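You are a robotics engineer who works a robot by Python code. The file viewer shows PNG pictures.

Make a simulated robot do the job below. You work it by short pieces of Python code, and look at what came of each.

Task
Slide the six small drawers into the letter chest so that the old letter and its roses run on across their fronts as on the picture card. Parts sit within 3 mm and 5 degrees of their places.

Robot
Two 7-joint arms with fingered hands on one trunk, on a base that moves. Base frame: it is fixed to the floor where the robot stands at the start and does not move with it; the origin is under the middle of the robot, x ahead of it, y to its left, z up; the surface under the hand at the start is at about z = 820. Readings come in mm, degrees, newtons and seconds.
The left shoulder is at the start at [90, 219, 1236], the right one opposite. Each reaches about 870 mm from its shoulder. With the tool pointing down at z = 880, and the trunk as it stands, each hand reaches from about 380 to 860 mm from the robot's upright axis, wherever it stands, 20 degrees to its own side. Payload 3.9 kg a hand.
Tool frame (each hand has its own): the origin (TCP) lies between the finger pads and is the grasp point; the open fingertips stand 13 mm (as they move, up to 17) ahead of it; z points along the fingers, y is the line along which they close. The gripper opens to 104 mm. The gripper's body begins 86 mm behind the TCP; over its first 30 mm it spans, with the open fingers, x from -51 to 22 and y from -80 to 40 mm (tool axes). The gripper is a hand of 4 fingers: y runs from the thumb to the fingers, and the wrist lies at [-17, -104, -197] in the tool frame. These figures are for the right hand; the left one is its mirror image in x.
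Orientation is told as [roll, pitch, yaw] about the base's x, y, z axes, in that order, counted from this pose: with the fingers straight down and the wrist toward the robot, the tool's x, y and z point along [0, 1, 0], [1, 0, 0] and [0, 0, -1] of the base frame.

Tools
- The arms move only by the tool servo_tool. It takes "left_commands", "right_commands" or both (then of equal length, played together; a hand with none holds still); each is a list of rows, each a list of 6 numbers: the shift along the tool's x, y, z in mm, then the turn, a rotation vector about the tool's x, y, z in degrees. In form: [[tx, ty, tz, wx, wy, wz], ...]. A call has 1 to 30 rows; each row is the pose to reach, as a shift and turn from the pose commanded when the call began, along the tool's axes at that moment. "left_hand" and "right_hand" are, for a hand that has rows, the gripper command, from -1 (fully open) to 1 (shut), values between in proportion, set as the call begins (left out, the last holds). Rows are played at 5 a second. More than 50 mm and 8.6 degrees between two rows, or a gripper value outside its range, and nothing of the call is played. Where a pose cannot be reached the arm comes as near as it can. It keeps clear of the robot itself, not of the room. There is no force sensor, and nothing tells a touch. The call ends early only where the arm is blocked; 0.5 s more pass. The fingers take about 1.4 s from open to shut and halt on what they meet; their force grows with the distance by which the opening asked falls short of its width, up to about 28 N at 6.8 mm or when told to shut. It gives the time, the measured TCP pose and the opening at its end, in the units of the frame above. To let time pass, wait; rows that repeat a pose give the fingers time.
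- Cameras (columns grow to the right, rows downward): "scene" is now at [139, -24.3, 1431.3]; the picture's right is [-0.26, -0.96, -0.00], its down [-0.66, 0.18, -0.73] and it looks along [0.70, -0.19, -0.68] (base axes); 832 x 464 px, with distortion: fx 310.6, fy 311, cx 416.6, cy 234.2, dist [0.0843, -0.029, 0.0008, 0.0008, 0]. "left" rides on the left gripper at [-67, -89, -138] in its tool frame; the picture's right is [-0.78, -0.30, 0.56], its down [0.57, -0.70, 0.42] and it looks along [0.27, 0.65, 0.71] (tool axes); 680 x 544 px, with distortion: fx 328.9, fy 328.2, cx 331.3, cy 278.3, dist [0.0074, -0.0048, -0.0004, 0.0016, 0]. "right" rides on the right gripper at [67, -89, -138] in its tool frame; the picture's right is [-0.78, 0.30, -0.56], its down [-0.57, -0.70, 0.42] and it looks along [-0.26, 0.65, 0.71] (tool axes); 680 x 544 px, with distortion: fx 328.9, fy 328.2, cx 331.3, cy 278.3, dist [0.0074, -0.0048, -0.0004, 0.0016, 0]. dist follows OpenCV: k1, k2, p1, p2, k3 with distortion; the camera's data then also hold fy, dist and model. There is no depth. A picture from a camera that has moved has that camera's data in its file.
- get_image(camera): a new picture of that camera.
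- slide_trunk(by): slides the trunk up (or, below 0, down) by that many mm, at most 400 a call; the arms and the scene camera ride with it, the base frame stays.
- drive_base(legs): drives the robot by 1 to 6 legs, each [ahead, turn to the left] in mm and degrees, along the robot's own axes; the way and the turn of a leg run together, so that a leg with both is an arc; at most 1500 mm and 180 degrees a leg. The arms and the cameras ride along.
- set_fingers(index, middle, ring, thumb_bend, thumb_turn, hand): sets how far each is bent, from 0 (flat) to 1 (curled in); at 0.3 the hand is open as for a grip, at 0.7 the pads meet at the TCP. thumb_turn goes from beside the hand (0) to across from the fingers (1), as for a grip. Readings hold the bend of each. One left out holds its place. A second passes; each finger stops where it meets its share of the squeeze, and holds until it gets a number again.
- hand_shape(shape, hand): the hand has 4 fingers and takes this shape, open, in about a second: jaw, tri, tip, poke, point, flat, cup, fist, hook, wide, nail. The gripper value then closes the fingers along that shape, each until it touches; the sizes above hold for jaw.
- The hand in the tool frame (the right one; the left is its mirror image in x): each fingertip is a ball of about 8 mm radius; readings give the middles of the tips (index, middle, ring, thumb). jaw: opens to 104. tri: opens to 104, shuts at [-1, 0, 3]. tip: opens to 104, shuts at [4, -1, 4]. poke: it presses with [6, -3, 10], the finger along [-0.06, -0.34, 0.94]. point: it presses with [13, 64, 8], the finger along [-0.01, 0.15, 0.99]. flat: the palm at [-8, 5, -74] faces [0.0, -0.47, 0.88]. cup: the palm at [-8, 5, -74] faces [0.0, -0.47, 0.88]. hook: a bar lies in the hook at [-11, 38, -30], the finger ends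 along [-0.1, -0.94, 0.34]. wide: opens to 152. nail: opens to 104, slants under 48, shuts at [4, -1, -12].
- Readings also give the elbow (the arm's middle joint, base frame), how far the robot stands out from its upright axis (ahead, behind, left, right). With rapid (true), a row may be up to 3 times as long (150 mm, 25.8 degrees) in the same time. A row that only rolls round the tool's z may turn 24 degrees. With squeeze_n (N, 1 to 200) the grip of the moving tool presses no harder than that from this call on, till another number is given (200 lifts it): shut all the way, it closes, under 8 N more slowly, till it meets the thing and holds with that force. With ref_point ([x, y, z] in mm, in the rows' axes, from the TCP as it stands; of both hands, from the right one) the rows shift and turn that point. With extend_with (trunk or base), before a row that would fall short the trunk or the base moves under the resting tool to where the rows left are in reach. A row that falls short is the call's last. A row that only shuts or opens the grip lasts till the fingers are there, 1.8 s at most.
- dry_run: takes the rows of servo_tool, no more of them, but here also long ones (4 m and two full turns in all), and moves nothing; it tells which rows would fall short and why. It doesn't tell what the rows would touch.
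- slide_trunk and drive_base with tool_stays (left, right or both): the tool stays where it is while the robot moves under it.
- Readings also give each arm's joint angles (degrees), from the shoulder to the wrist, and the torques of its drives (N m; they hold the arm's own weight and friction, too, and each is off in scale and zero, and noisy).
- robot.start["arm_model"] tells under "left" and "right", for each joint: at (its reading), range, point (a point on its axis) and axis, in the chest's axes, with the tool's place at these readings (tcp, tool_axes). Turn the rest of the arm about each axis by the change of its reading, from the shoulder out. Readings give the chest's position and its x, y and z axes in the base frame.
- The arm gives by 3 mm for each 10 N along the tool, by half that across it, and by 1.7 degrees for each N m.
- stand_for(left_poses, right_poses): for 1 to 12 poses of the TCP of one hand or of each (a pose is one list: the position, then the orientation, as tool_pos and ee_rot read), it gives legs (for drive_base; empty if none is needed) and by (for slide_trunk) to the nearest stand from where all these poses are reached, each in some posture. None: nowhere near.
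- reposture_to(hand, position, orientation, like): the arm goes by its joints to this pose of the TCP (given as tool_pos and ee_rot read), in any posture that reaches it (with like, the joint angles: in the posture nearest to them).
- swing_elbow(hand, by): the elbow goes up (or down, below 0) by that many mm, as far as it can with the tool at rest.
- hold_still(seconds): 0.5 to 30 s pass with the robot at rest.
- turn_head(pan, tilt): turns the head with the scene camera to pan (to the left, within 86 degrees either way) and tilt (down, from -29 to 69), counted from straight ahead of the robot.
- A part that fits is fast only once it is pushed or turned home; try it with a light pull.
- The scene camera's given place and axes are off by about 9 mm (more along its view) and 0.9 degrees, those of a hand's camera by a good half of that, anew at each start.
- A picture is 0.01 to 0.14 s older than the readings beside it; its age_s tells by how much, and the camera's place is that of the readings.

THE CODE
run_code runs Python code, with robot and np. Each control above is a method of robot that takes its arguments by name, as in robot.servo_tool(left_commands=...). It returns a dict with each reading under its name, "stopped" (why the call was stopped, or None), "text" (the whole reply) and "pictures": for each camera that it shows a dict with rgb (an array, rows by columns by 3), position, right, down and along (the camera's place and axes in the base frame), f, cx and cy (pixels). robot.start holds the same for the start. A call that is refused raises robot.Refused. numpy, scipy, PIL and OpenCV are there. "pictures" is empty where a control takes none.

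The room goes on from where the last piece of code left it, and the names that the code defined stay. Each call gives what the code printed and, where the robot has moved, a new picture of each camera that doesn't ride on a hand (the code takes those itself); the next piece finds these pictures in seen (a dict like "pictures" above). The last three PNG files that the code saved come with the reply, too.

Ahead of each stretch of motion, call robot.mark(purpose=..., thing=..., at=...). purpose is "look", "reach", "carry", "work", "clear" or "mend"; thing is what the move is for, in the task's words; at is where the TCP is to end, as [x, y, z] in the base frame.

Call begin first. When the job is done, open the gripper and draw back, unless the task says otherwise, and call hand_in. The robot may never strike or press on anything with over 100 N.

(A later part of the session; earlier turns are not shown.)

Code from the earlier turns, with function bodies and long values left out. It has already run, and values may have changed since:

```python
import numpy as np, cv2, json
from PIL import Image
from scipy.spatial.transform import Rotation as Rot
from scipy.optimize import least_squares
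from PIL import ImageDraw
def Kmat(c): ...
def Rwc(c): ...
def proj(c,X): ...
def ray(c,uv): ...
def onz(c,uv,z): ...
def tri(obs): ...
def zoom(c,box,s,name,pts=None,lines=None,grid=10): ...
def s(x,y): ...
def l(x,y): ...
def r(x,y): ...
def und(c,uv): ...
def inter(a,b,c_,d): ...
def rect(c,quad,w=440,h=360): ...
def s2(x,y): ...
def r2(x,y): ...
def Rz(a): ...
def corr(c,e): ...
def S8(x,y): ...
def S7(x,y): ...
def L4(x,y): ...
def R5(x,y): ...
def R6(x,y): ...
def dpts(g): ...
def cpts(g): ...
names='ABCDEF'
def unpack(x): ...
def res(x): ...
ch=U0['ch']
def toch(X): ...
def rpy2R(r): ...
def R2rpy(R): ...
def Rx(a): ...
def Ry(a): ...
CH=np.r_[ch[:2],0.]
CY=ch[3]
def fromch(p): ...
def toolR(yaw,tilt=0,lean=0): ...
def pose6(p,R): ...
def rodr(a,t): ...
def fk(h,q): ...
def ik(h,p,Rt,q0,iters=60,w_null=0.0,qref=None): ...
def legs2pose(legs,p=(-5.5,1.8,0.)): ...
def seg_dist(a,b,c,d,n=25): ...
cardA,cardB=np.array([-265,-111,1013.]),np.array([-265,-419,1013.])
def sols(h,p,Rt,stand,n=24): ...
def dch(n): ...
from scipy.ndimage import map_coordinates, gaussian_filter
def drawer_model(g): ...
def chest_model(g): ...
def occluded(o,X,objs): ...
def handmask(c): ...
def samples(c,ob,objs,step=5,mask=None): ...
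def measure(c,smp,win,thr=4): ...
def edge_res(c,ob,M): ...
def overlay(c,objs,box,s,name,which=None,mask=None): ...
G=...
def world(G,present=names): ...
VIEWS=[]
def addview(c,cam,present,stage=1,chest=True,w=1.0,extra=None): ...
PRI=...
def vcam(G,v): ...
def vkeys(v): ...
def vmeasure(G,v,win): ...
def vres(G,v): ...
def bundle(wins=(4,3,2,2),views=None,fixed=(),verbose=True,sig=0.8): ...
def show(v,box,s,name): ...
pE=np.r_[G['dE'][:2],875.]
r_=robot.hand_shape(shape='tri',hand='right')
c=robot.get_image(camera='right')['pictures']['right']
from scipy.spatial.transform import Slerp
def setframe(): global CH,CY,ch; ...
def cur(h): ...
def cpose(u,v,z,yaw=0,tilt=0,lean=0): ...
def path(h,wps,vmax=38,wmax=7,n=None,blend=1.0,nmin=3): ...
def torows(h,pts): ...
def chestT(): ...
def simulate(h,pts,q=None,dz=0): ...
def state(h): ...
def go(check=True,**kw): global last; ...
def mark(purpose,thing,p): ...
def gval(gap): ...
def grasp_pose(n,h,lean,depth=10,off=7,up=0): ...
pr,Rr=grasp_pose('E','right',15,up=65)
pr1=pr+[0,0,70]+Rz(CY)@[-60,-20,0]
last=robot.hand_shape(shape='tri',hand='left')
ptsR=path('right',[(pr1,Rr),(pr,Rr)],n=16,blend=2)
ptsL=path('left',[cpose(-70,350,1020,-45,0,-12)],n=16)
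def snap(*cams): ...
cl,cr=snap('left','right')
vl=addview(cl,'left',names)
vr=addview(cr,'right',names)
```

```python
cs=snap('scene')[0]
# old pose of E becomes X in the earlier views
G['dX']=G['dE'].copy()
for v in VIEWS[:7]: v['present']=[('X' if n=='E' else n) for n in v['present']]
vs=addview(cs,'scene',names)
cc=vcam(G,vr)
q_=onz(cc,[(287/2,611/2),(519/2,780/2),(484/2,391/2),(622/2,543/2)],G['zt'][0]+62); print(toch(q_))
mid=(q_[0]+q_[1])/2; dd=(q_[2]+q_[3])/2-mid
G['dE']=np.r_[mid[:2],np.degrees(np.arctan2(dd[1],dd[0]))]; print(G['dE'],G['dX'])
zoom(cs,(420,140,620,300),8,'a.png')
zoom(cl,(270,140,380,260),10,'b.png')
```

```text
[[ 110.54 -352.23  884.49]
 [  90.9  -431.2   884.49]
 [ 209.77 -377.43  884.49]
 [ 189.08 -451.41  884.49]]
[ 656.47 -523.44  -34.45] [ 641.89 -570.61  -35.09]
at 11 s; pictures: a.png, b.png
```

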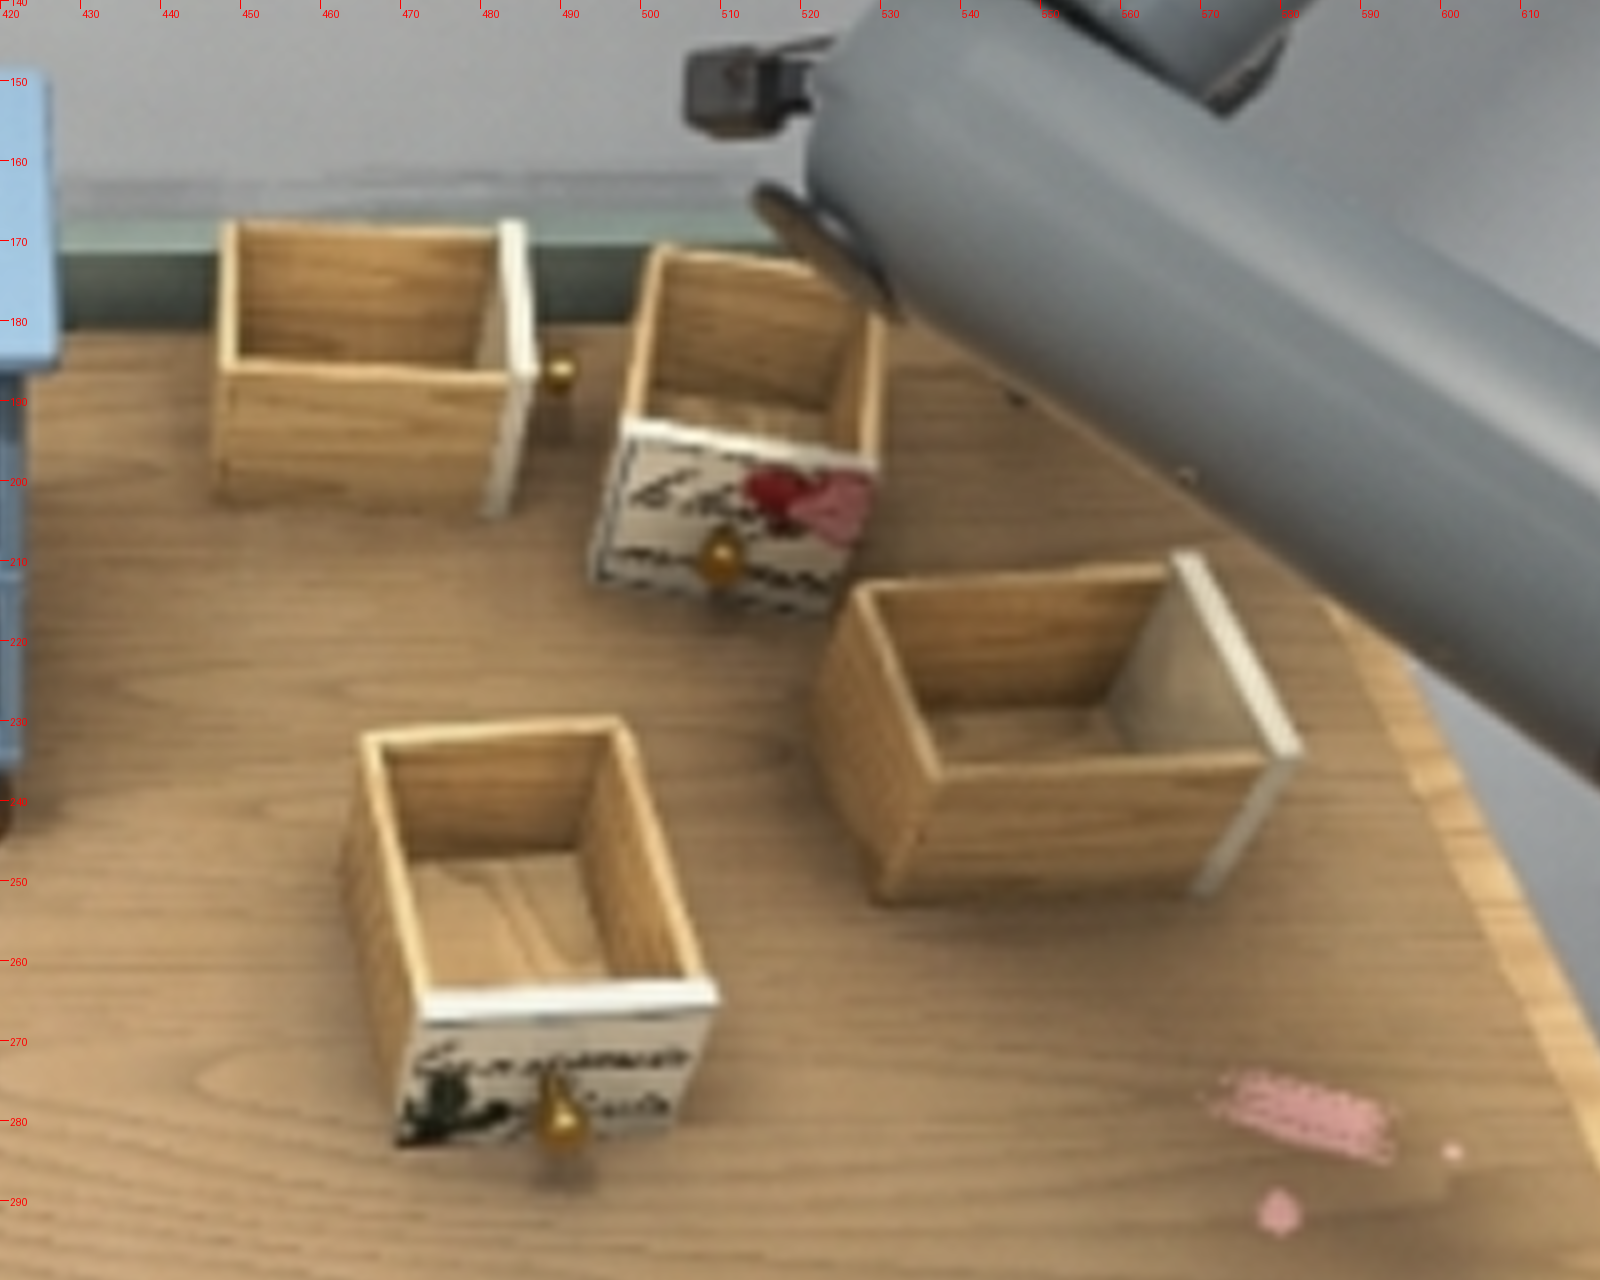

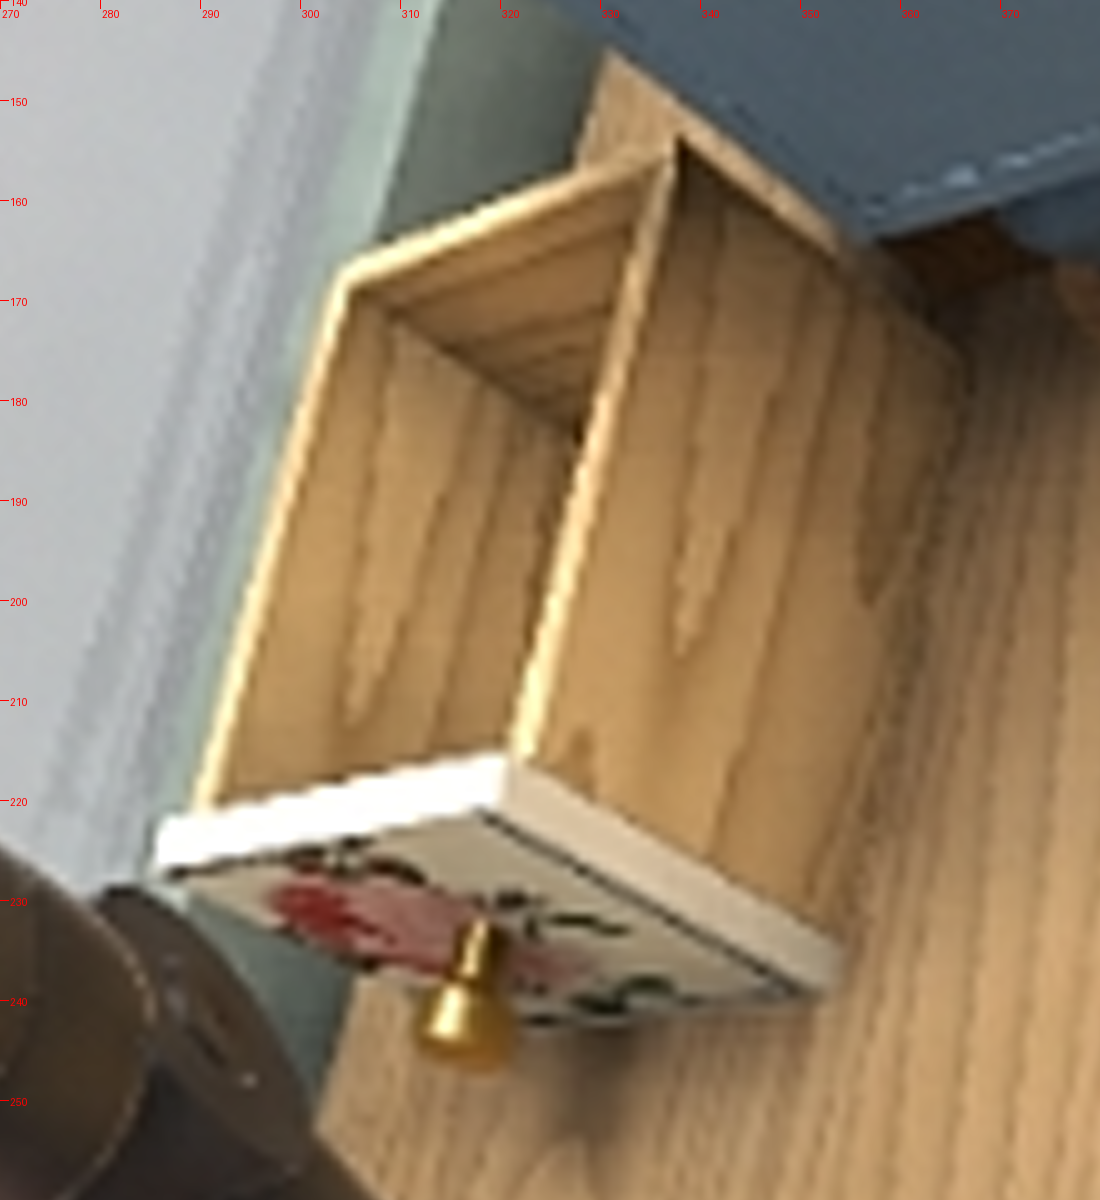

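```python
def chest_model(g):
    pw,tv,ph,ts,to,zt,tt,tw,tf,tb,dp,tbot=g
    cw=pw-tv; chh=ph-ts; Wd=1.5*pw-tv/2+to; z0=-ph+ts/2; zb=z0-tbot
    boxes=[((-tf,-tw/2,zt-tt),(tb,tw/2,zt)),((0,-Wd,zb),(dp,Wd,z0)),((0,-Wd,-ts/2),(dp,Wd,ts/2)),((0,Wd-to,zb),(dp,Wd,zt-tt)),((0,-Wd,zb),(dp,-Wd+to,zt-tt)),
           ((0,pw/2-tv/2,zb),(dp,pw/2+tv/2,zt-tt)),((0,-pw/2-tv/2,zb),(dp,-pw/2+tv/2,zt-tt)),((dp-3,-Wd,zb),(dp,Wd,zt-tt))]
    E=[]
    for c_ in (-pw,0,pw):
        for zl in (z0,ts/2):
            l_,r__=c_+cw/2,c_-cw/2
            E+=[((0,l_,zl+8),(0,l_,zl+chh-3),(0,1,0)),((0,r__,zl+8),(0,r__,zl+chh-3),(0,-1,0))]
        E+=[((0,l_-3,-ts/2),(0,r__+3,-ts/2),(0,0,1))]
    E+=[((0,Wd,zb),(0,Wd,zt-tt),None),((0,-Wd,zb),(0,-Wd,zt-tt),None),((0,-Wd,zb),(0,Wd,zb),None),
        ((-tf,-tw/2,zt),(-tf,tw/2,zt),(1,0,0)),((tb,-tw/2,zt),(tb,tw/2,zt),None),((-tf,tw/2,zt),(tb,tw/2,zt),None),((-tf,-tw/2,zt),(tb,-tw/2,zt),None)]
    return boxes,E
G['cg'][3]=6; G['cg'][11]=6; G['ch'][2]+=3; G['cg'][5]-=3; G['cg'][2]=74.8; G['cg'][6]=6
PRI['cg']=(G['cg'].copy(),np.array([3,3,3,.01,3,3,.01,3,3,3,.01,.01]))
_measure=measure
def measure(c,smp,win,thr=4):
    M=_measure(c,smp,win,thr)
    if len(M)==0: return M
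    g=c['f32'].mean(2); f=lambda Q: map_coordinates(g,[Q[:,1],Q[:,0]],order=1,mode='nearest')
    a,b=f(M[:,2:4]+1.5*M[:,4:6]),f(M[:,2:4]-1.5*M[:,4:6])
    return np.c_[M,np.tanh((a-b)/15)]
for k in ('scene','left','right'): G['b_'+k]=np.array([0.2]); PRI['b_'+k]=(np.array([0.2]),np.array([0.3]))
def vkeys(v): return ['e_'+v['cam'],'b_'+v['cam'],v['id'],'dg','cg','ch','zt']+['d'+n for n in v['present']]+(['odo'] if v['stage']==0 else [])
def vres(G,v):
    c=vcam(G,v); Wo=world(G,v['present'])
    return np.concatenate([edge_res(c,Wo[k],M)-G['b_'+v['cam']][0]*M[:,7] for k,M in v['M'].items()]+[np.zeros(0)])
def dpt(n,k):
    w,h,t,bw,bh,Ln,wt=G['dg']; p=dpts([w,h,t,bw,bh,Ln,16,32])[k]
    return np.r_[G['d'+n][:2],G['zt'][0]]+Rz(G['d'+n][2])@p
def initview(v,obs):
    def f(e):
        G[v['id']]=e; return np.r_[np.concatenate([proj(vcam(G,v),X)[0]-uv for X,uv in obs]),e/[10,10,10,1,1,1]]
    s_=least_squares(f,np.zeros(6)); G[v['id']]=s_.x; print(s_.x,np.round(s_.fun[:-6],1))
h2=lambda x,y:(x/2,y/2)
initview(vl,[(dpt('A','FLT'),h2(906,401)),(dpt('A','FRT'),h2(1112,349)),(dpt('A','RLT'),h2(927,215)),(dpt('A','RRT'),h2(1108,133)),(fromch([0,132,G['ch'][2]-78]),h2(857,284)),(fromch([108,140,G['ch'][2]+87]),h2(497,166)),(dpt('B','FRT'),(319,220.5))])
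initview(vr,[(dpt('D','FLT'),h2(148,406)),(dpt('D','FRT'),h2(327,230)),(dpt('D','FLB'),h2(98,503)),(dpt('F','RRT'),h2(325,915)),(dpt('F','FRT'),h2(653,950)),(dpt('F','RRB'),h2(240,912))])
cc=vcam(G,vr)
q_=onz(cc,[(287/2,611/2),(519/2,780/2),(484/2,391/2),(622/2,543/2)],G['zt'][0]+61)
mid=(q_[0]+q_[1])/2; dd=(q_[2]+q_[3])/2-mid
G['dE']=np.r_[mid[:2],np.degrees(np.arctan2(dd[1],dd[0]))]; print(G['dE'])
vs['mask']=vs['mask'].copy(); vs['mask'][:182,515:]=True
for v in (vl,vr): PRI[v['id']]=(np.zeros(6),np.array([10,10,10,1,1,1.]))
bundle((6,4,3),verbose=2)
show(vl,(200,0,680,300),3,'a.png'); show(vr,(0,0,400,544),3,'b.png')
```

```text
[-2.32 15.48 -4.3  -0.53  0.95 -0.54] [-0.3 -0.2  0.3 -0.3 -2.3  1.1  1.8 -0.2  0.  -0.2  0.2  1.1 -0.3 -1.5]
[-7.15 -2.22  5.7   1.02 -0.28  0.54] [ 1.3 -0.3 -2.3  1.5 -0.8 -1.4  0.5  1.6  0.7  1.4 -0.1 -2.9]
[ 663.99 -517.49  -34.21]
[(333, 0.12), (392, 0.12), (516, 0.11), (387, 0.15), (368, 0.12), (505, 0.13), (332, 0.16), (345, 0.24), (466, 0.23), (361, 0.14)]
b_left [0.2] +- [0.06]
b_right [0.32] +- [0.07]
b_scene [0.17] +- [0.05]
cg [ 85.5    6.32  74.76   6.     6.44  86.46   6.   278.22   6.26 107.43 110.     6.  ] +- [0.45 0.36 0.56 0.01 0.36 0.66 0.01 1.36 0.47 0.72 0.01 0.01]
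ch [ 704.98 -122.74  943.1   -21.5 ] +- [2.74 2.22 2.79 0.2 ]
dA [ 697.2   110.84 -104.26] +- [2.92 2.69 0.28]
dB [ 940.17   21.64 -110.28] +- [3.81 2.96 0.63]
dC [ 510.9  -340.37  -17.9 ] +- [2.22 2.01 0.28]
dD [ 763.39 -472.51   63.49] +- [3.08 2.59 0.24]
dE [ 662.53 -515.51  -34.96] +- [2.77 2.55 0.25]
dF [ 547.62 -582.27   71.74] +- [2.53 2.62 0.25]
dX [ 640.32 -570.4   -34.96] +- [2.79 2.72 0.42]
dg [ 76.43  61.03   7.81  76.84  56.79 101.58   4.41] +- [0.48 0.62 0.13 0.4  0.63 0.51 0.12]
e_left [1.47 2.68 6.99 0.05 0.33 0.46] +- [2.02 1.87 2.25 0.14 0.14 0.15]
e_right [-0.88 -3.82 -1.54 -0.07 -0.07  0.13] +- [2.03 1.96 2.28 0.15 0.14 0.15]
e_scene [  7.59  -5.65 -11.84  -0.63  -0.51   0.31] +- [2.22 2.01 2.34 0.12 0.14 0.15]
n0 [ 0.01 -0.01 -0.1  -0.   -0.01 -0.  ] +- [0.55 0.55 0.54 0.06 0.06 0.06]
n1 [ 0.01  0.19  0.21 -0.03  0.02  0.01] +- [0.55 0.54 0.53 0.07 0.07 0.07]
n2 [ 0.06 -0.17 -0.5   0.03 -0.01  0.06] +- [0.55 0.55 0.54 0.07 0.07 0.07]
n3 [ 0.14 -0.    0.19 -0.02  0.02 -0.01] +- [0.56 0.55 0.54 0.06 0.06 0.06]
n4 [ 0.01 -0.01 -0.06 -0.   -0.01  0.02] +- [0.55 0.54 0.51 0.06 0.06 0.06]
n5 [ 0.04 -0.13 -0.05  0.03 -0.    0.01] +- [0.54 0.54 0.53 0.07 0.07 0.07]
n6 [-0.07  0.04  0.45 -0.04  0.01 -0.05] +- [0.56 0.55 0.54 0.07 0.07 0.07]
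n7 [ 2.2  11.54 -2.69 -0.39  0.14  0.03] +- [2.39 3.67 1.84 0.23 0.19 0.16]
n8 [-7.81 -5.59  4.42  0.08 -0.03 -0.08] +- [1.93 1.94 2.15 0.18 0.19 0.11]
n9 [-0.04 -0.05 -0.1   0.01 -0.02 -0.  ] +- [0.55 0.54 0.52 0.06 0.06 0.06]
odo [-1.17  1.18 -0.03] +- [0.83 0.97 0.06]
zt [824.7] +- [3.16]
at 11 s; pictures: a.png, b.png
```

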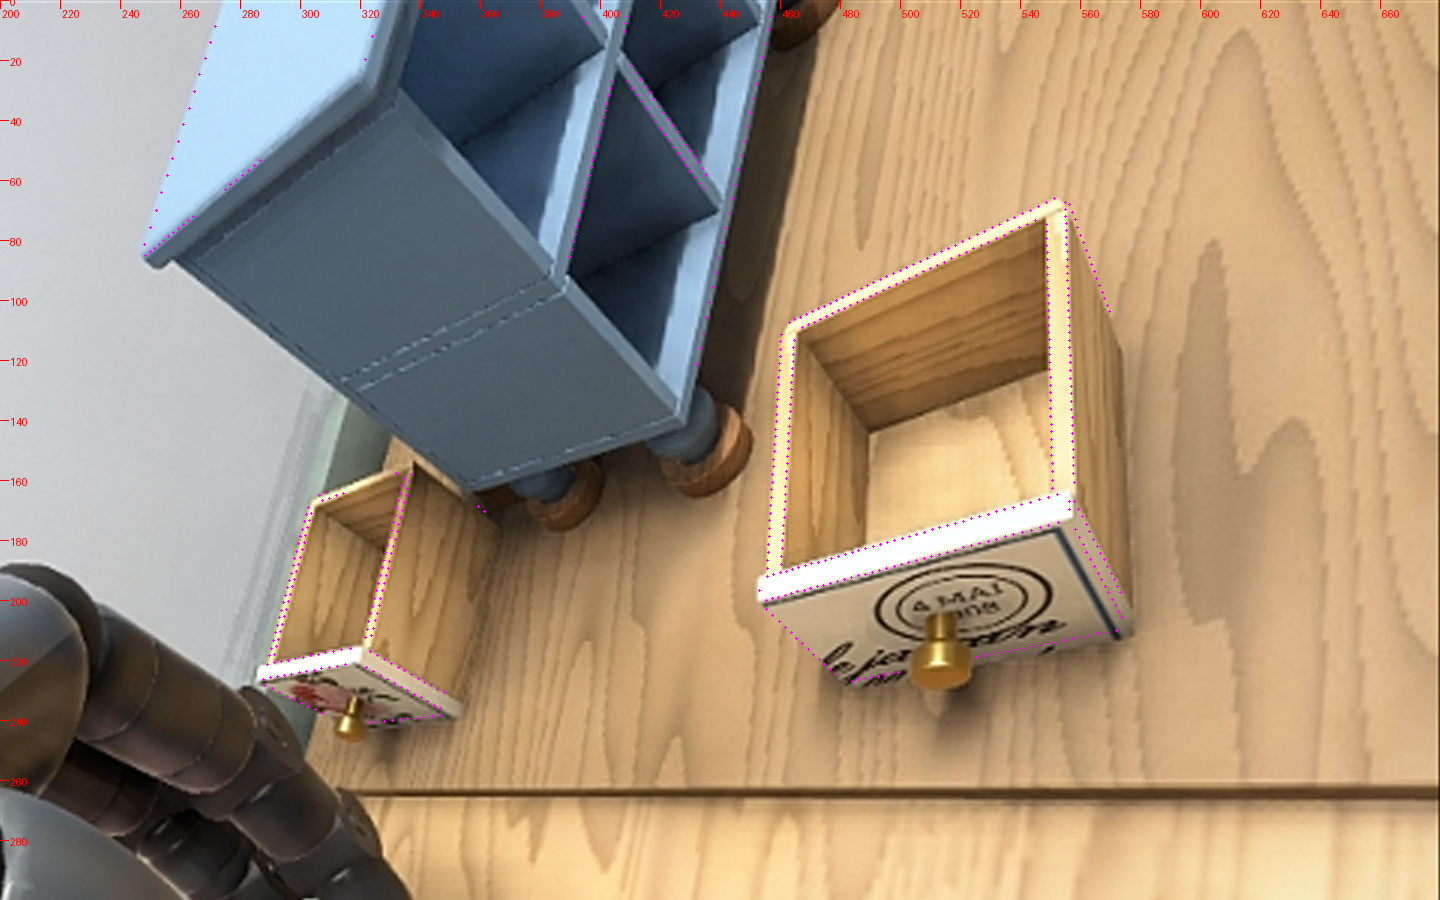

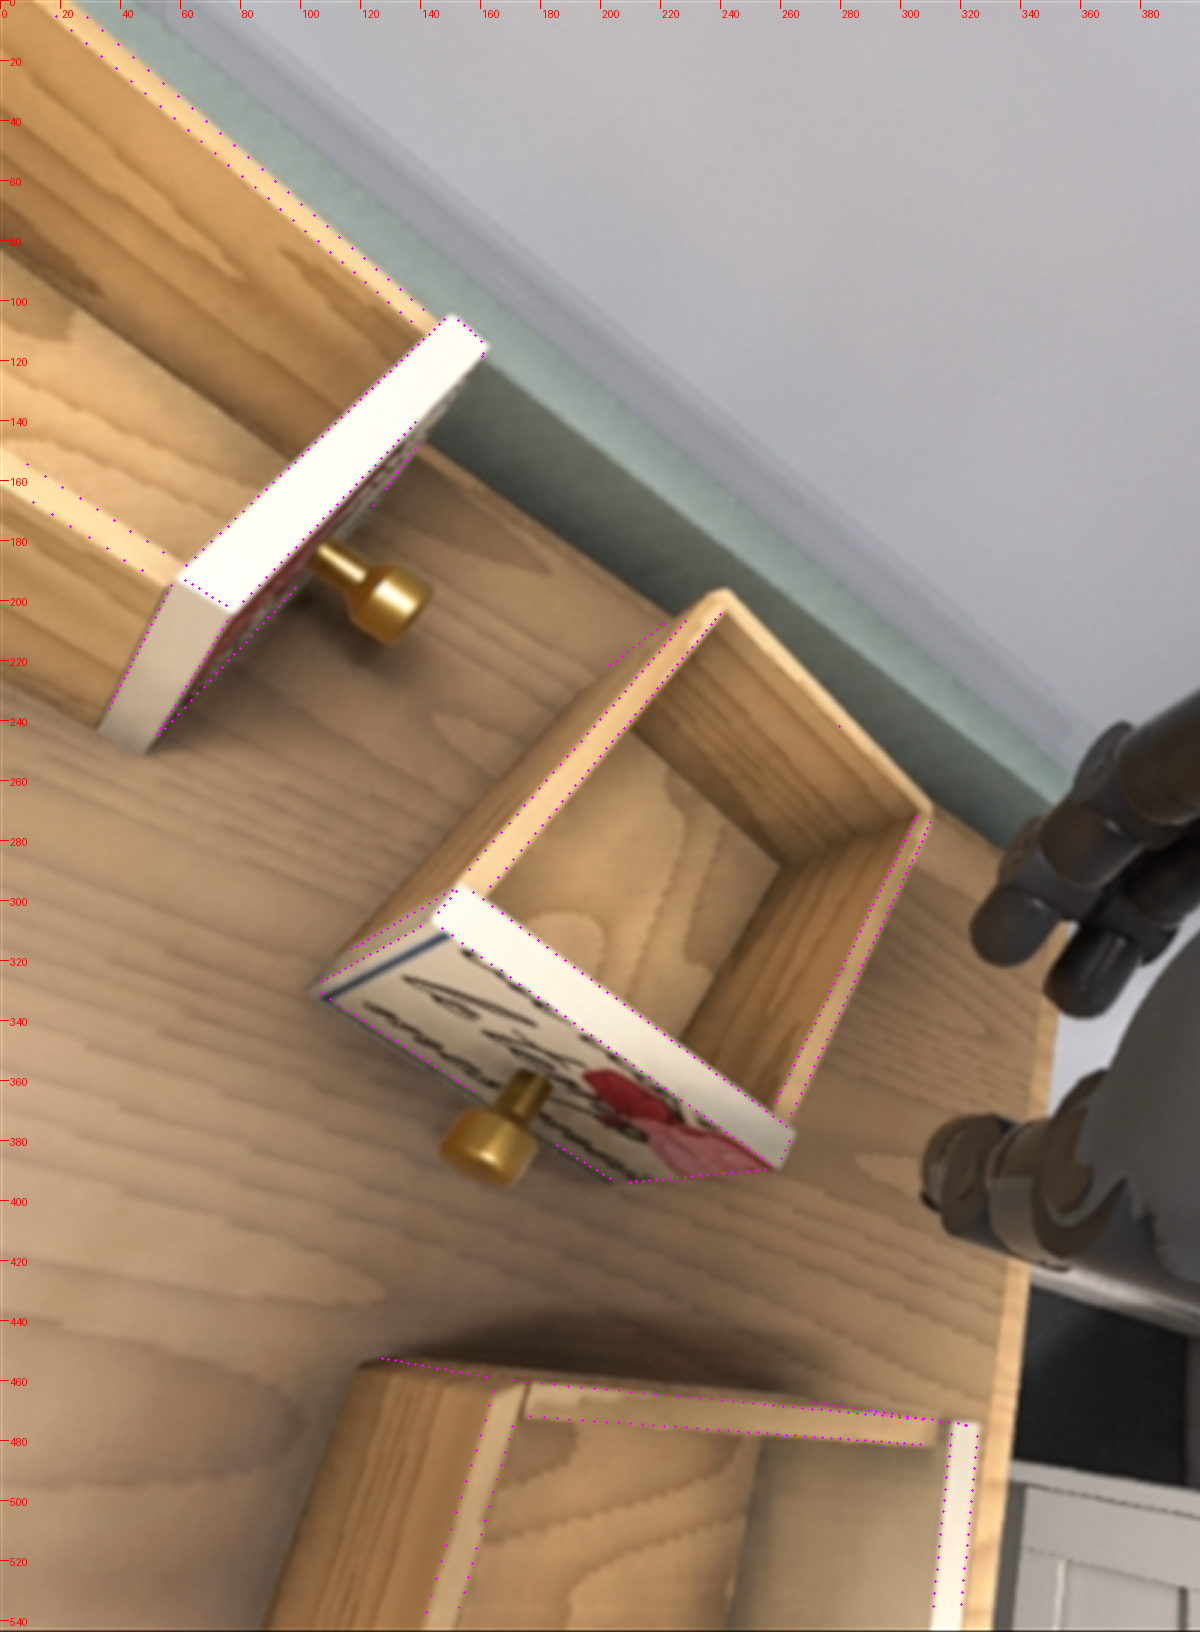

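```python
_dm=drawer_model
def drawer_model(g):
    w,h,t,bw,bh,Ln,wt=g[:7]; a=w/2; b=bw/2; i=b-wt
    boxes=_dm(g)[0]
    E=[((0,-a,h),(0,a,h),(1,0,0)),((t,-a,h),(t,a,h),(-1,0,0)),((0,a,h),(t,a,h),(0,-1,0)),((0,-a,h),(t,-a,h),(0,1,0)),
       ((0,a,2),(0,a,h),None),((0,-a,2),(0,-a,h),None),((t,a,2),(t,a,h),None),((t,-a,2),(t,-a,h),None),((0,a,0),(t,a,0),None),((0,-a,0),(t,-a,0),None),
       ((t+2,b,bh),(Ln-6,b,bh),(0,-1,0)),((t+2,-b,bh),(Ln-6,-b,bh),(0,1,0)),((Ln,-b+4,bh),(Ln,b-4,bh),(-1,0,0)),
       ((t+2,i,bh),(Ln-wt,i,bh),(0,1,0)),((t+2,-i,bh),(Ln-wt,-i,bh),(0,-1,0)),((Ln-wt,-i,bh),(Ln-wt,i,bh),(1,0,0))]
    return boxes,E
def handmask(c):
    im=cv2.GaussianBlur(c['rgb'],(0,0),1).astype(int); r__,g_,b_=im[...,0],im[...,1],im[...,2]; mx=im.max(2); mn=im.min(2)
    blue=(b_-r__>0.22*b_+2)&(b_>45); green=(g_-np.maximum(r__,b_)>2)&(mx>55)
    m=(((mx-mn<0.3*mx+4)&(mx<150)|(mx<60))&~blue&~green).astype(np.uint8)
    m=cv2.morphologyEx(m,cv2.MORPH_OPEN,np.ones((7,7),np.uint8))
    n,lab,stt,_=cv2.connectedComponentsWithStats(m)
    keep=np.isin(lab,[i for i in range(1,n) if stt[i,4]>1500]).astype(np.uint8)
    keep=cv2.morphologyEx(keep,cv2.MORPH_CLOSE,np.ones((13,13),np.uint8))
    return cv2.dilate(keep,np.ones((9,9),np.uint8))>0
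for v in VIEWS: v['mask']=handmask(v['c'])
vs['mask'][:182,515:]=True
for v in VIEWS:
    PRI[v['id']]=(np.zeros(6),np.array([.7,.7,.7,.1,.1,.1]))
PRI['zt']=(np.array([820.]),np.array([10.]))
bundle((3,3,3,2),verbose=2)
show(vl,(200,0,680,300),3,'a.png'); show(vr,(0,0,400,544),3,'b.png')
```

```text
[(334, 0.11), (384, 0.1), (509, 0.09), (392, 0.12), (377, 0.1), (495, 0.11), (310, 0.11), (337, 0.16), (480, 0.15), (358, 0.11)]
b_left [0.07] +- [0.06]
b_right [0.21] +- [0.07]
b_scene [0.11] +- [0.05]
cg [ 83.87   6.53  73.49   6.     6.57  84.46   6.   273.5    5.8  106.3  110.     6.  ] +- [0.23 0.36 0.5  0.01 0.29 0.46 0.01 0.65 0.38 0.49 0.01 0.01]
ch [ 696.17 -126.    953.05  -21.64] +- [1.23 1.17 2.05 0.13]
dA [ 689.78  103.41 -104.57] +- [1.37 1.33 0.24]
dB [ 927.65   14.51 -110.56] +- [1.5  1.39 0.58]
dC [ 505.15 -339.04  -18.1 ] +- [1.34 1.24 0.24]
dD [ 752.82 -469.64   63.36] +- [1.4  1.16 0.18]
dE [ 653.59 -511.46  -35.12] +- [1.43 1.2  0.2 ]
dF [ 540.53 -576.73   71.58] +- [1.51 1.28 0.21]
dX [ 631.66 -565.25  -35.26] +- [1.53 1.28 0.37]
dg [75.42 65.29  7.8  75.74 61.23 99.96  4.58] +- [0.32 1.63 0.12 0.21 1.63 0.23 0.13]
e_left [3.64 2.52 2.21 0.13 0.47 0.58] +- [1.4  1.4  1.99 0.1  0.11 0.11]
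e_right [-3.05 -3.9  -6.35 -0.11 -0.02  0.24] +- [1.64 1.5  1.71 0.11 0.1  0.11]
e_scene [  9.29  -6.96 -11.27  -0.59  -0.37   0.45] +- [1.86 1.81 2.12 0.12 0.12 0.11]
n0 [-0.02  0.02  0.   -0.01 -0.02 -0.02] +- [0.64 0.64 0.61 0.07 0.07 0.07]
n1 [ 0.09  0.17  0.3  -0.02  0.01  0.02] +- [0.62 0.62 0.58 0.08 0.08 0.07]
n2 [ 0.4  -0.15 -0.88  0.05  0.    0.08] +- [0.6  0.62 0.6  0.08 0.08 0.08]
n3 [ 0.01 -0.2   0.26  0.01 -0.02 -0.  ] +- [0.64 0.64 0.6  0.07 0.07 0.07]
n4 [ 0.11  0.02 -0.12 -0.01  0.02  0.03] +- [0.63 0.63 0.57 0.07 0.07 0.07]
n5 [ 0.16 -0.16  0.07  0.05 -0.02  0.03] +- [0.6  0.6  0.57 0.08 0.08 0.07]
n6 [-0.01 -0.1   0.48 -0.04  0.03 -0.01] +- [0.62 0.6  0.61 0.08 0.08 0.08]
n7 [-0.05  0.13 -0.29 -0.02  0.05 -0.  ] +- [0.64 0.67 0.6  0.09 0.09 0.08]
n8 [-0.55  0.04  0.2  -0.02 -0.04 -0.04] +- [0.61 0.6  0.64 0.08 0.09 0.08]
n9 [ 0.08  0.01 -0.23  0.    0.01  0.01] +- [0.63 0.63 0.58 0.07 0.07 0.07]
odo [-0.12  0.25 -0.05] +- [0.82 0.95 0.07]
zt [831.17] +- [2.56]
at 11 s; pictures: a.png, b.png
```

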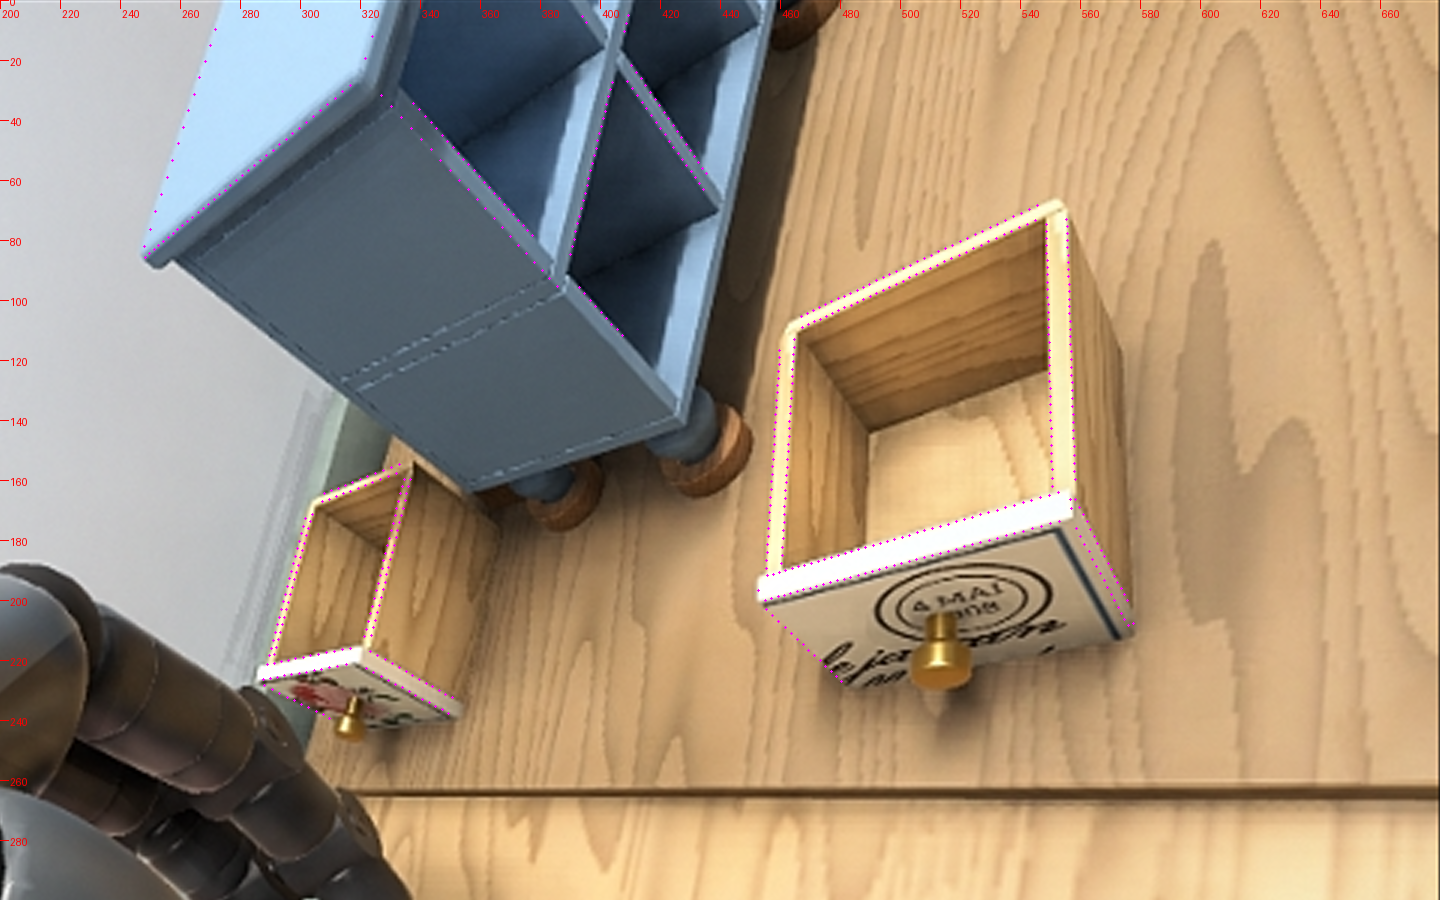

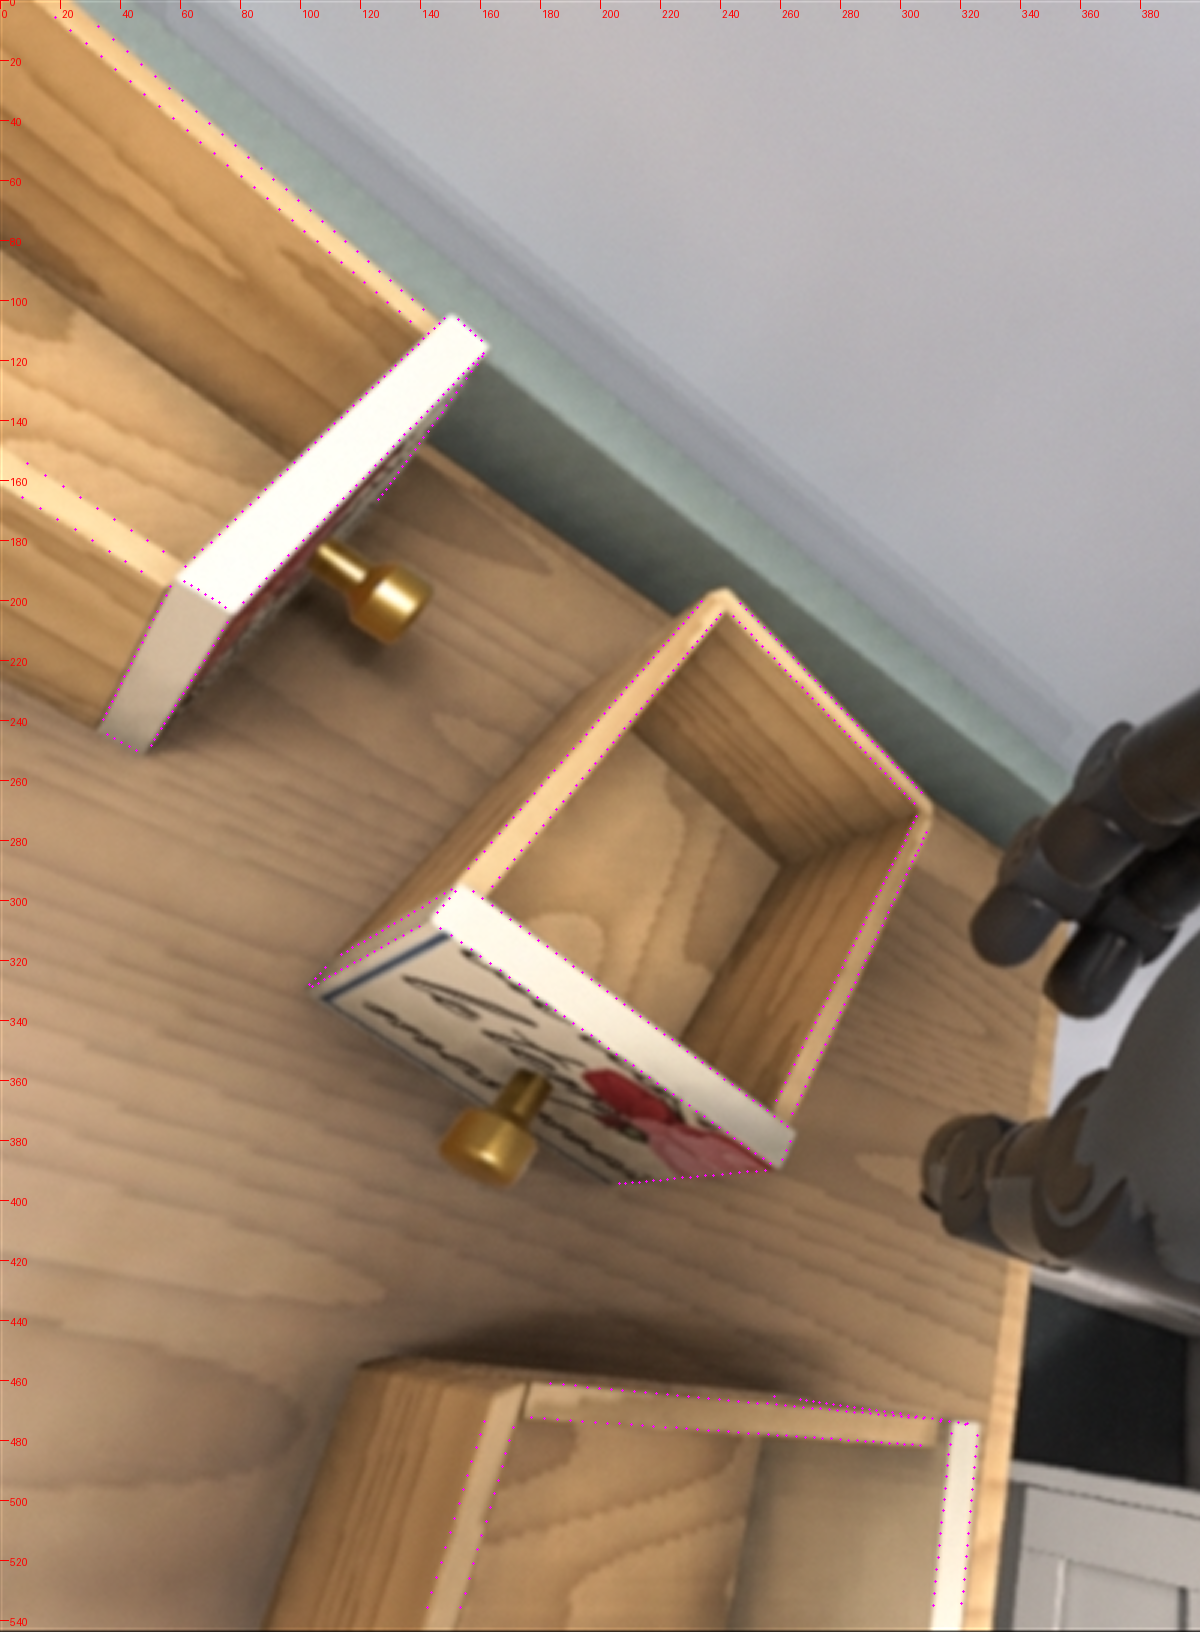

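```python
setframe()
def tipoverlay(v,h,name,box=(250,230,430,450)):
    p,Rm=cur(h); c=vcam(G,v); im=zoom(c,box,5,None,grid=20); d=ImageDraw.Draw(im)
    for t in last[h+'_fingertips']:
        X=p+Rm@t; uv=proj(c,X)[0]; rr=8*c['f']/((X-c['position'])@c['along'])*5; u,v_=(uv[0]-box[0])*5,(uv[1]-box[1])*5
        d.ellipse([u-rr,v_-rr,u+rr,v_+rr],outline=(0,255,0))
    return np.array(im)
Image.fromarray(np.hstack([tipoverlay(vl,'left',None,(230,230,410,450)),tipoverlay(vr,'right',None)])).save('a.png')
c0=vcam(G,VIEWS[0]); c2=vcam(G,VIEWS[2]); c4=vcam(G,VIEWS[4]); c5=vcam(G,VIEWS[5])
for z in (1015,1025,1035):
    print(z,toch(onz(c0,[s2(80,822),s2(1492,960)],z)).ravel(),toch(onz(c2,[(0,402),(112,541)],z)).ravel(),toch(onz(c4,[(411,311.5),(632,312.5)],z)).ravel())
print('card foot',toch(onz(c2,[(30.5,261),(180,451)],841)),toch(onz(c5,[(575,468.5)],841)))
print('green',toch(onz(vcam(G,VIEWS[1]),[(351.5,277),(349.5,211)],820)),toch(onz(vcam(G,vl),[(372,321)],820)))
X,e=tri([(c0,(308.5,165)),(vcam(G,VIEWS[1]),(329,188))]);print(toch(X),e)
X,e=tri([(c4,(254,151)),(vcam(G,VIEWS[1]),(329,188))]);print(toch(X),e)
X,e=tri([(c4,(166,49)),(vcam(G,VIEWS[1]),(223,121.5))]);print('neighbour card top right',toch(X),e)
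X,e=tri([(c4,(208,202)),(c5,(227.5,441))]);print('neighbour card bottom right',toch(X),e)
print('rail',toch(onz(c0,[s2(250,187),s2(1228,240)],831)))
for n in names: print(n,toch(np.r_[G['d'+n][:2],0]),G['d'+n][2]-CY)
print(toch(chestT()[0]))
```

```text
1015 [-249.88 -106.84 1015.   -250.9  -414.49 1015.  ] [-258.52 -282.57 1015.   -257.96 -398.82 1015.  ] [-253.85 -107.58 1015.   -255.05 -415.68 1015.  ]
1025 [-257.06 -107.16 1025.   -258.06 -407.64 1025.  ] [-258.28 -284.77 1025.   -257.74 -397.22 1025.  ] [-258.62 -107.85 1025.   -259.8  -408.59 1025.  ]
1035 [-264.25 -107.48 1035.   -265.22 -400.79 1035.  ] [-258.04 -286.97 1035.   -257.52 -395.62 1035.  ] [-263.4  -108.11 1035.   -264.55 -401.51 1035.  ]
card foot [[-167.18 -111.36  841.  ]
 [-167.81 -406.02  841.  ]] [[-166.6  -107.52  841.  ]]
green [[ 71.01 319.87 820.  ]
 [265.99 318.26 820.  ]] [[ 70.51 321.45 820.  ]]
[[234.35 301.31 939.3 ]] [array([ 0.3, -0. ]), array([-0.3,  0.3])]
[[217.25 290.86 953.35]] [array([-0.,  0.]), array([ 0., -0.])]
neighbour card top right [[ 173.51  327.14 1198.87]] [array([-0.3, -0.3]), array([0.3, 0.2])]
neighbour card bottom right [[ 69.59 359.39 920.61]] [array([0.3, 0.2]), array([-0.3,  0. ])]
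rail [[ 238.54 -151.59  831.  ]
 [ 238.62 -566.65  831.  ]]
A [[-90.55 210.87   0.  ]] -82.93156175159704
B [[163.34 215.98   0.  ]] -88.91409216121555
C [[ -98.99 -268.47    0.  ]] 3.54093024311236
D [[ 179.4  -298.52    0.  ]] 85.0014675893895
E [[ 102.58 -373.99    0.  ]] -13.480403082489268
F [[  21.57 -476.35    0.  ]] 93.22465622510816
[[-586.07 -108.5  1224.4 ]]
at 11 s; pictures: a.png
```

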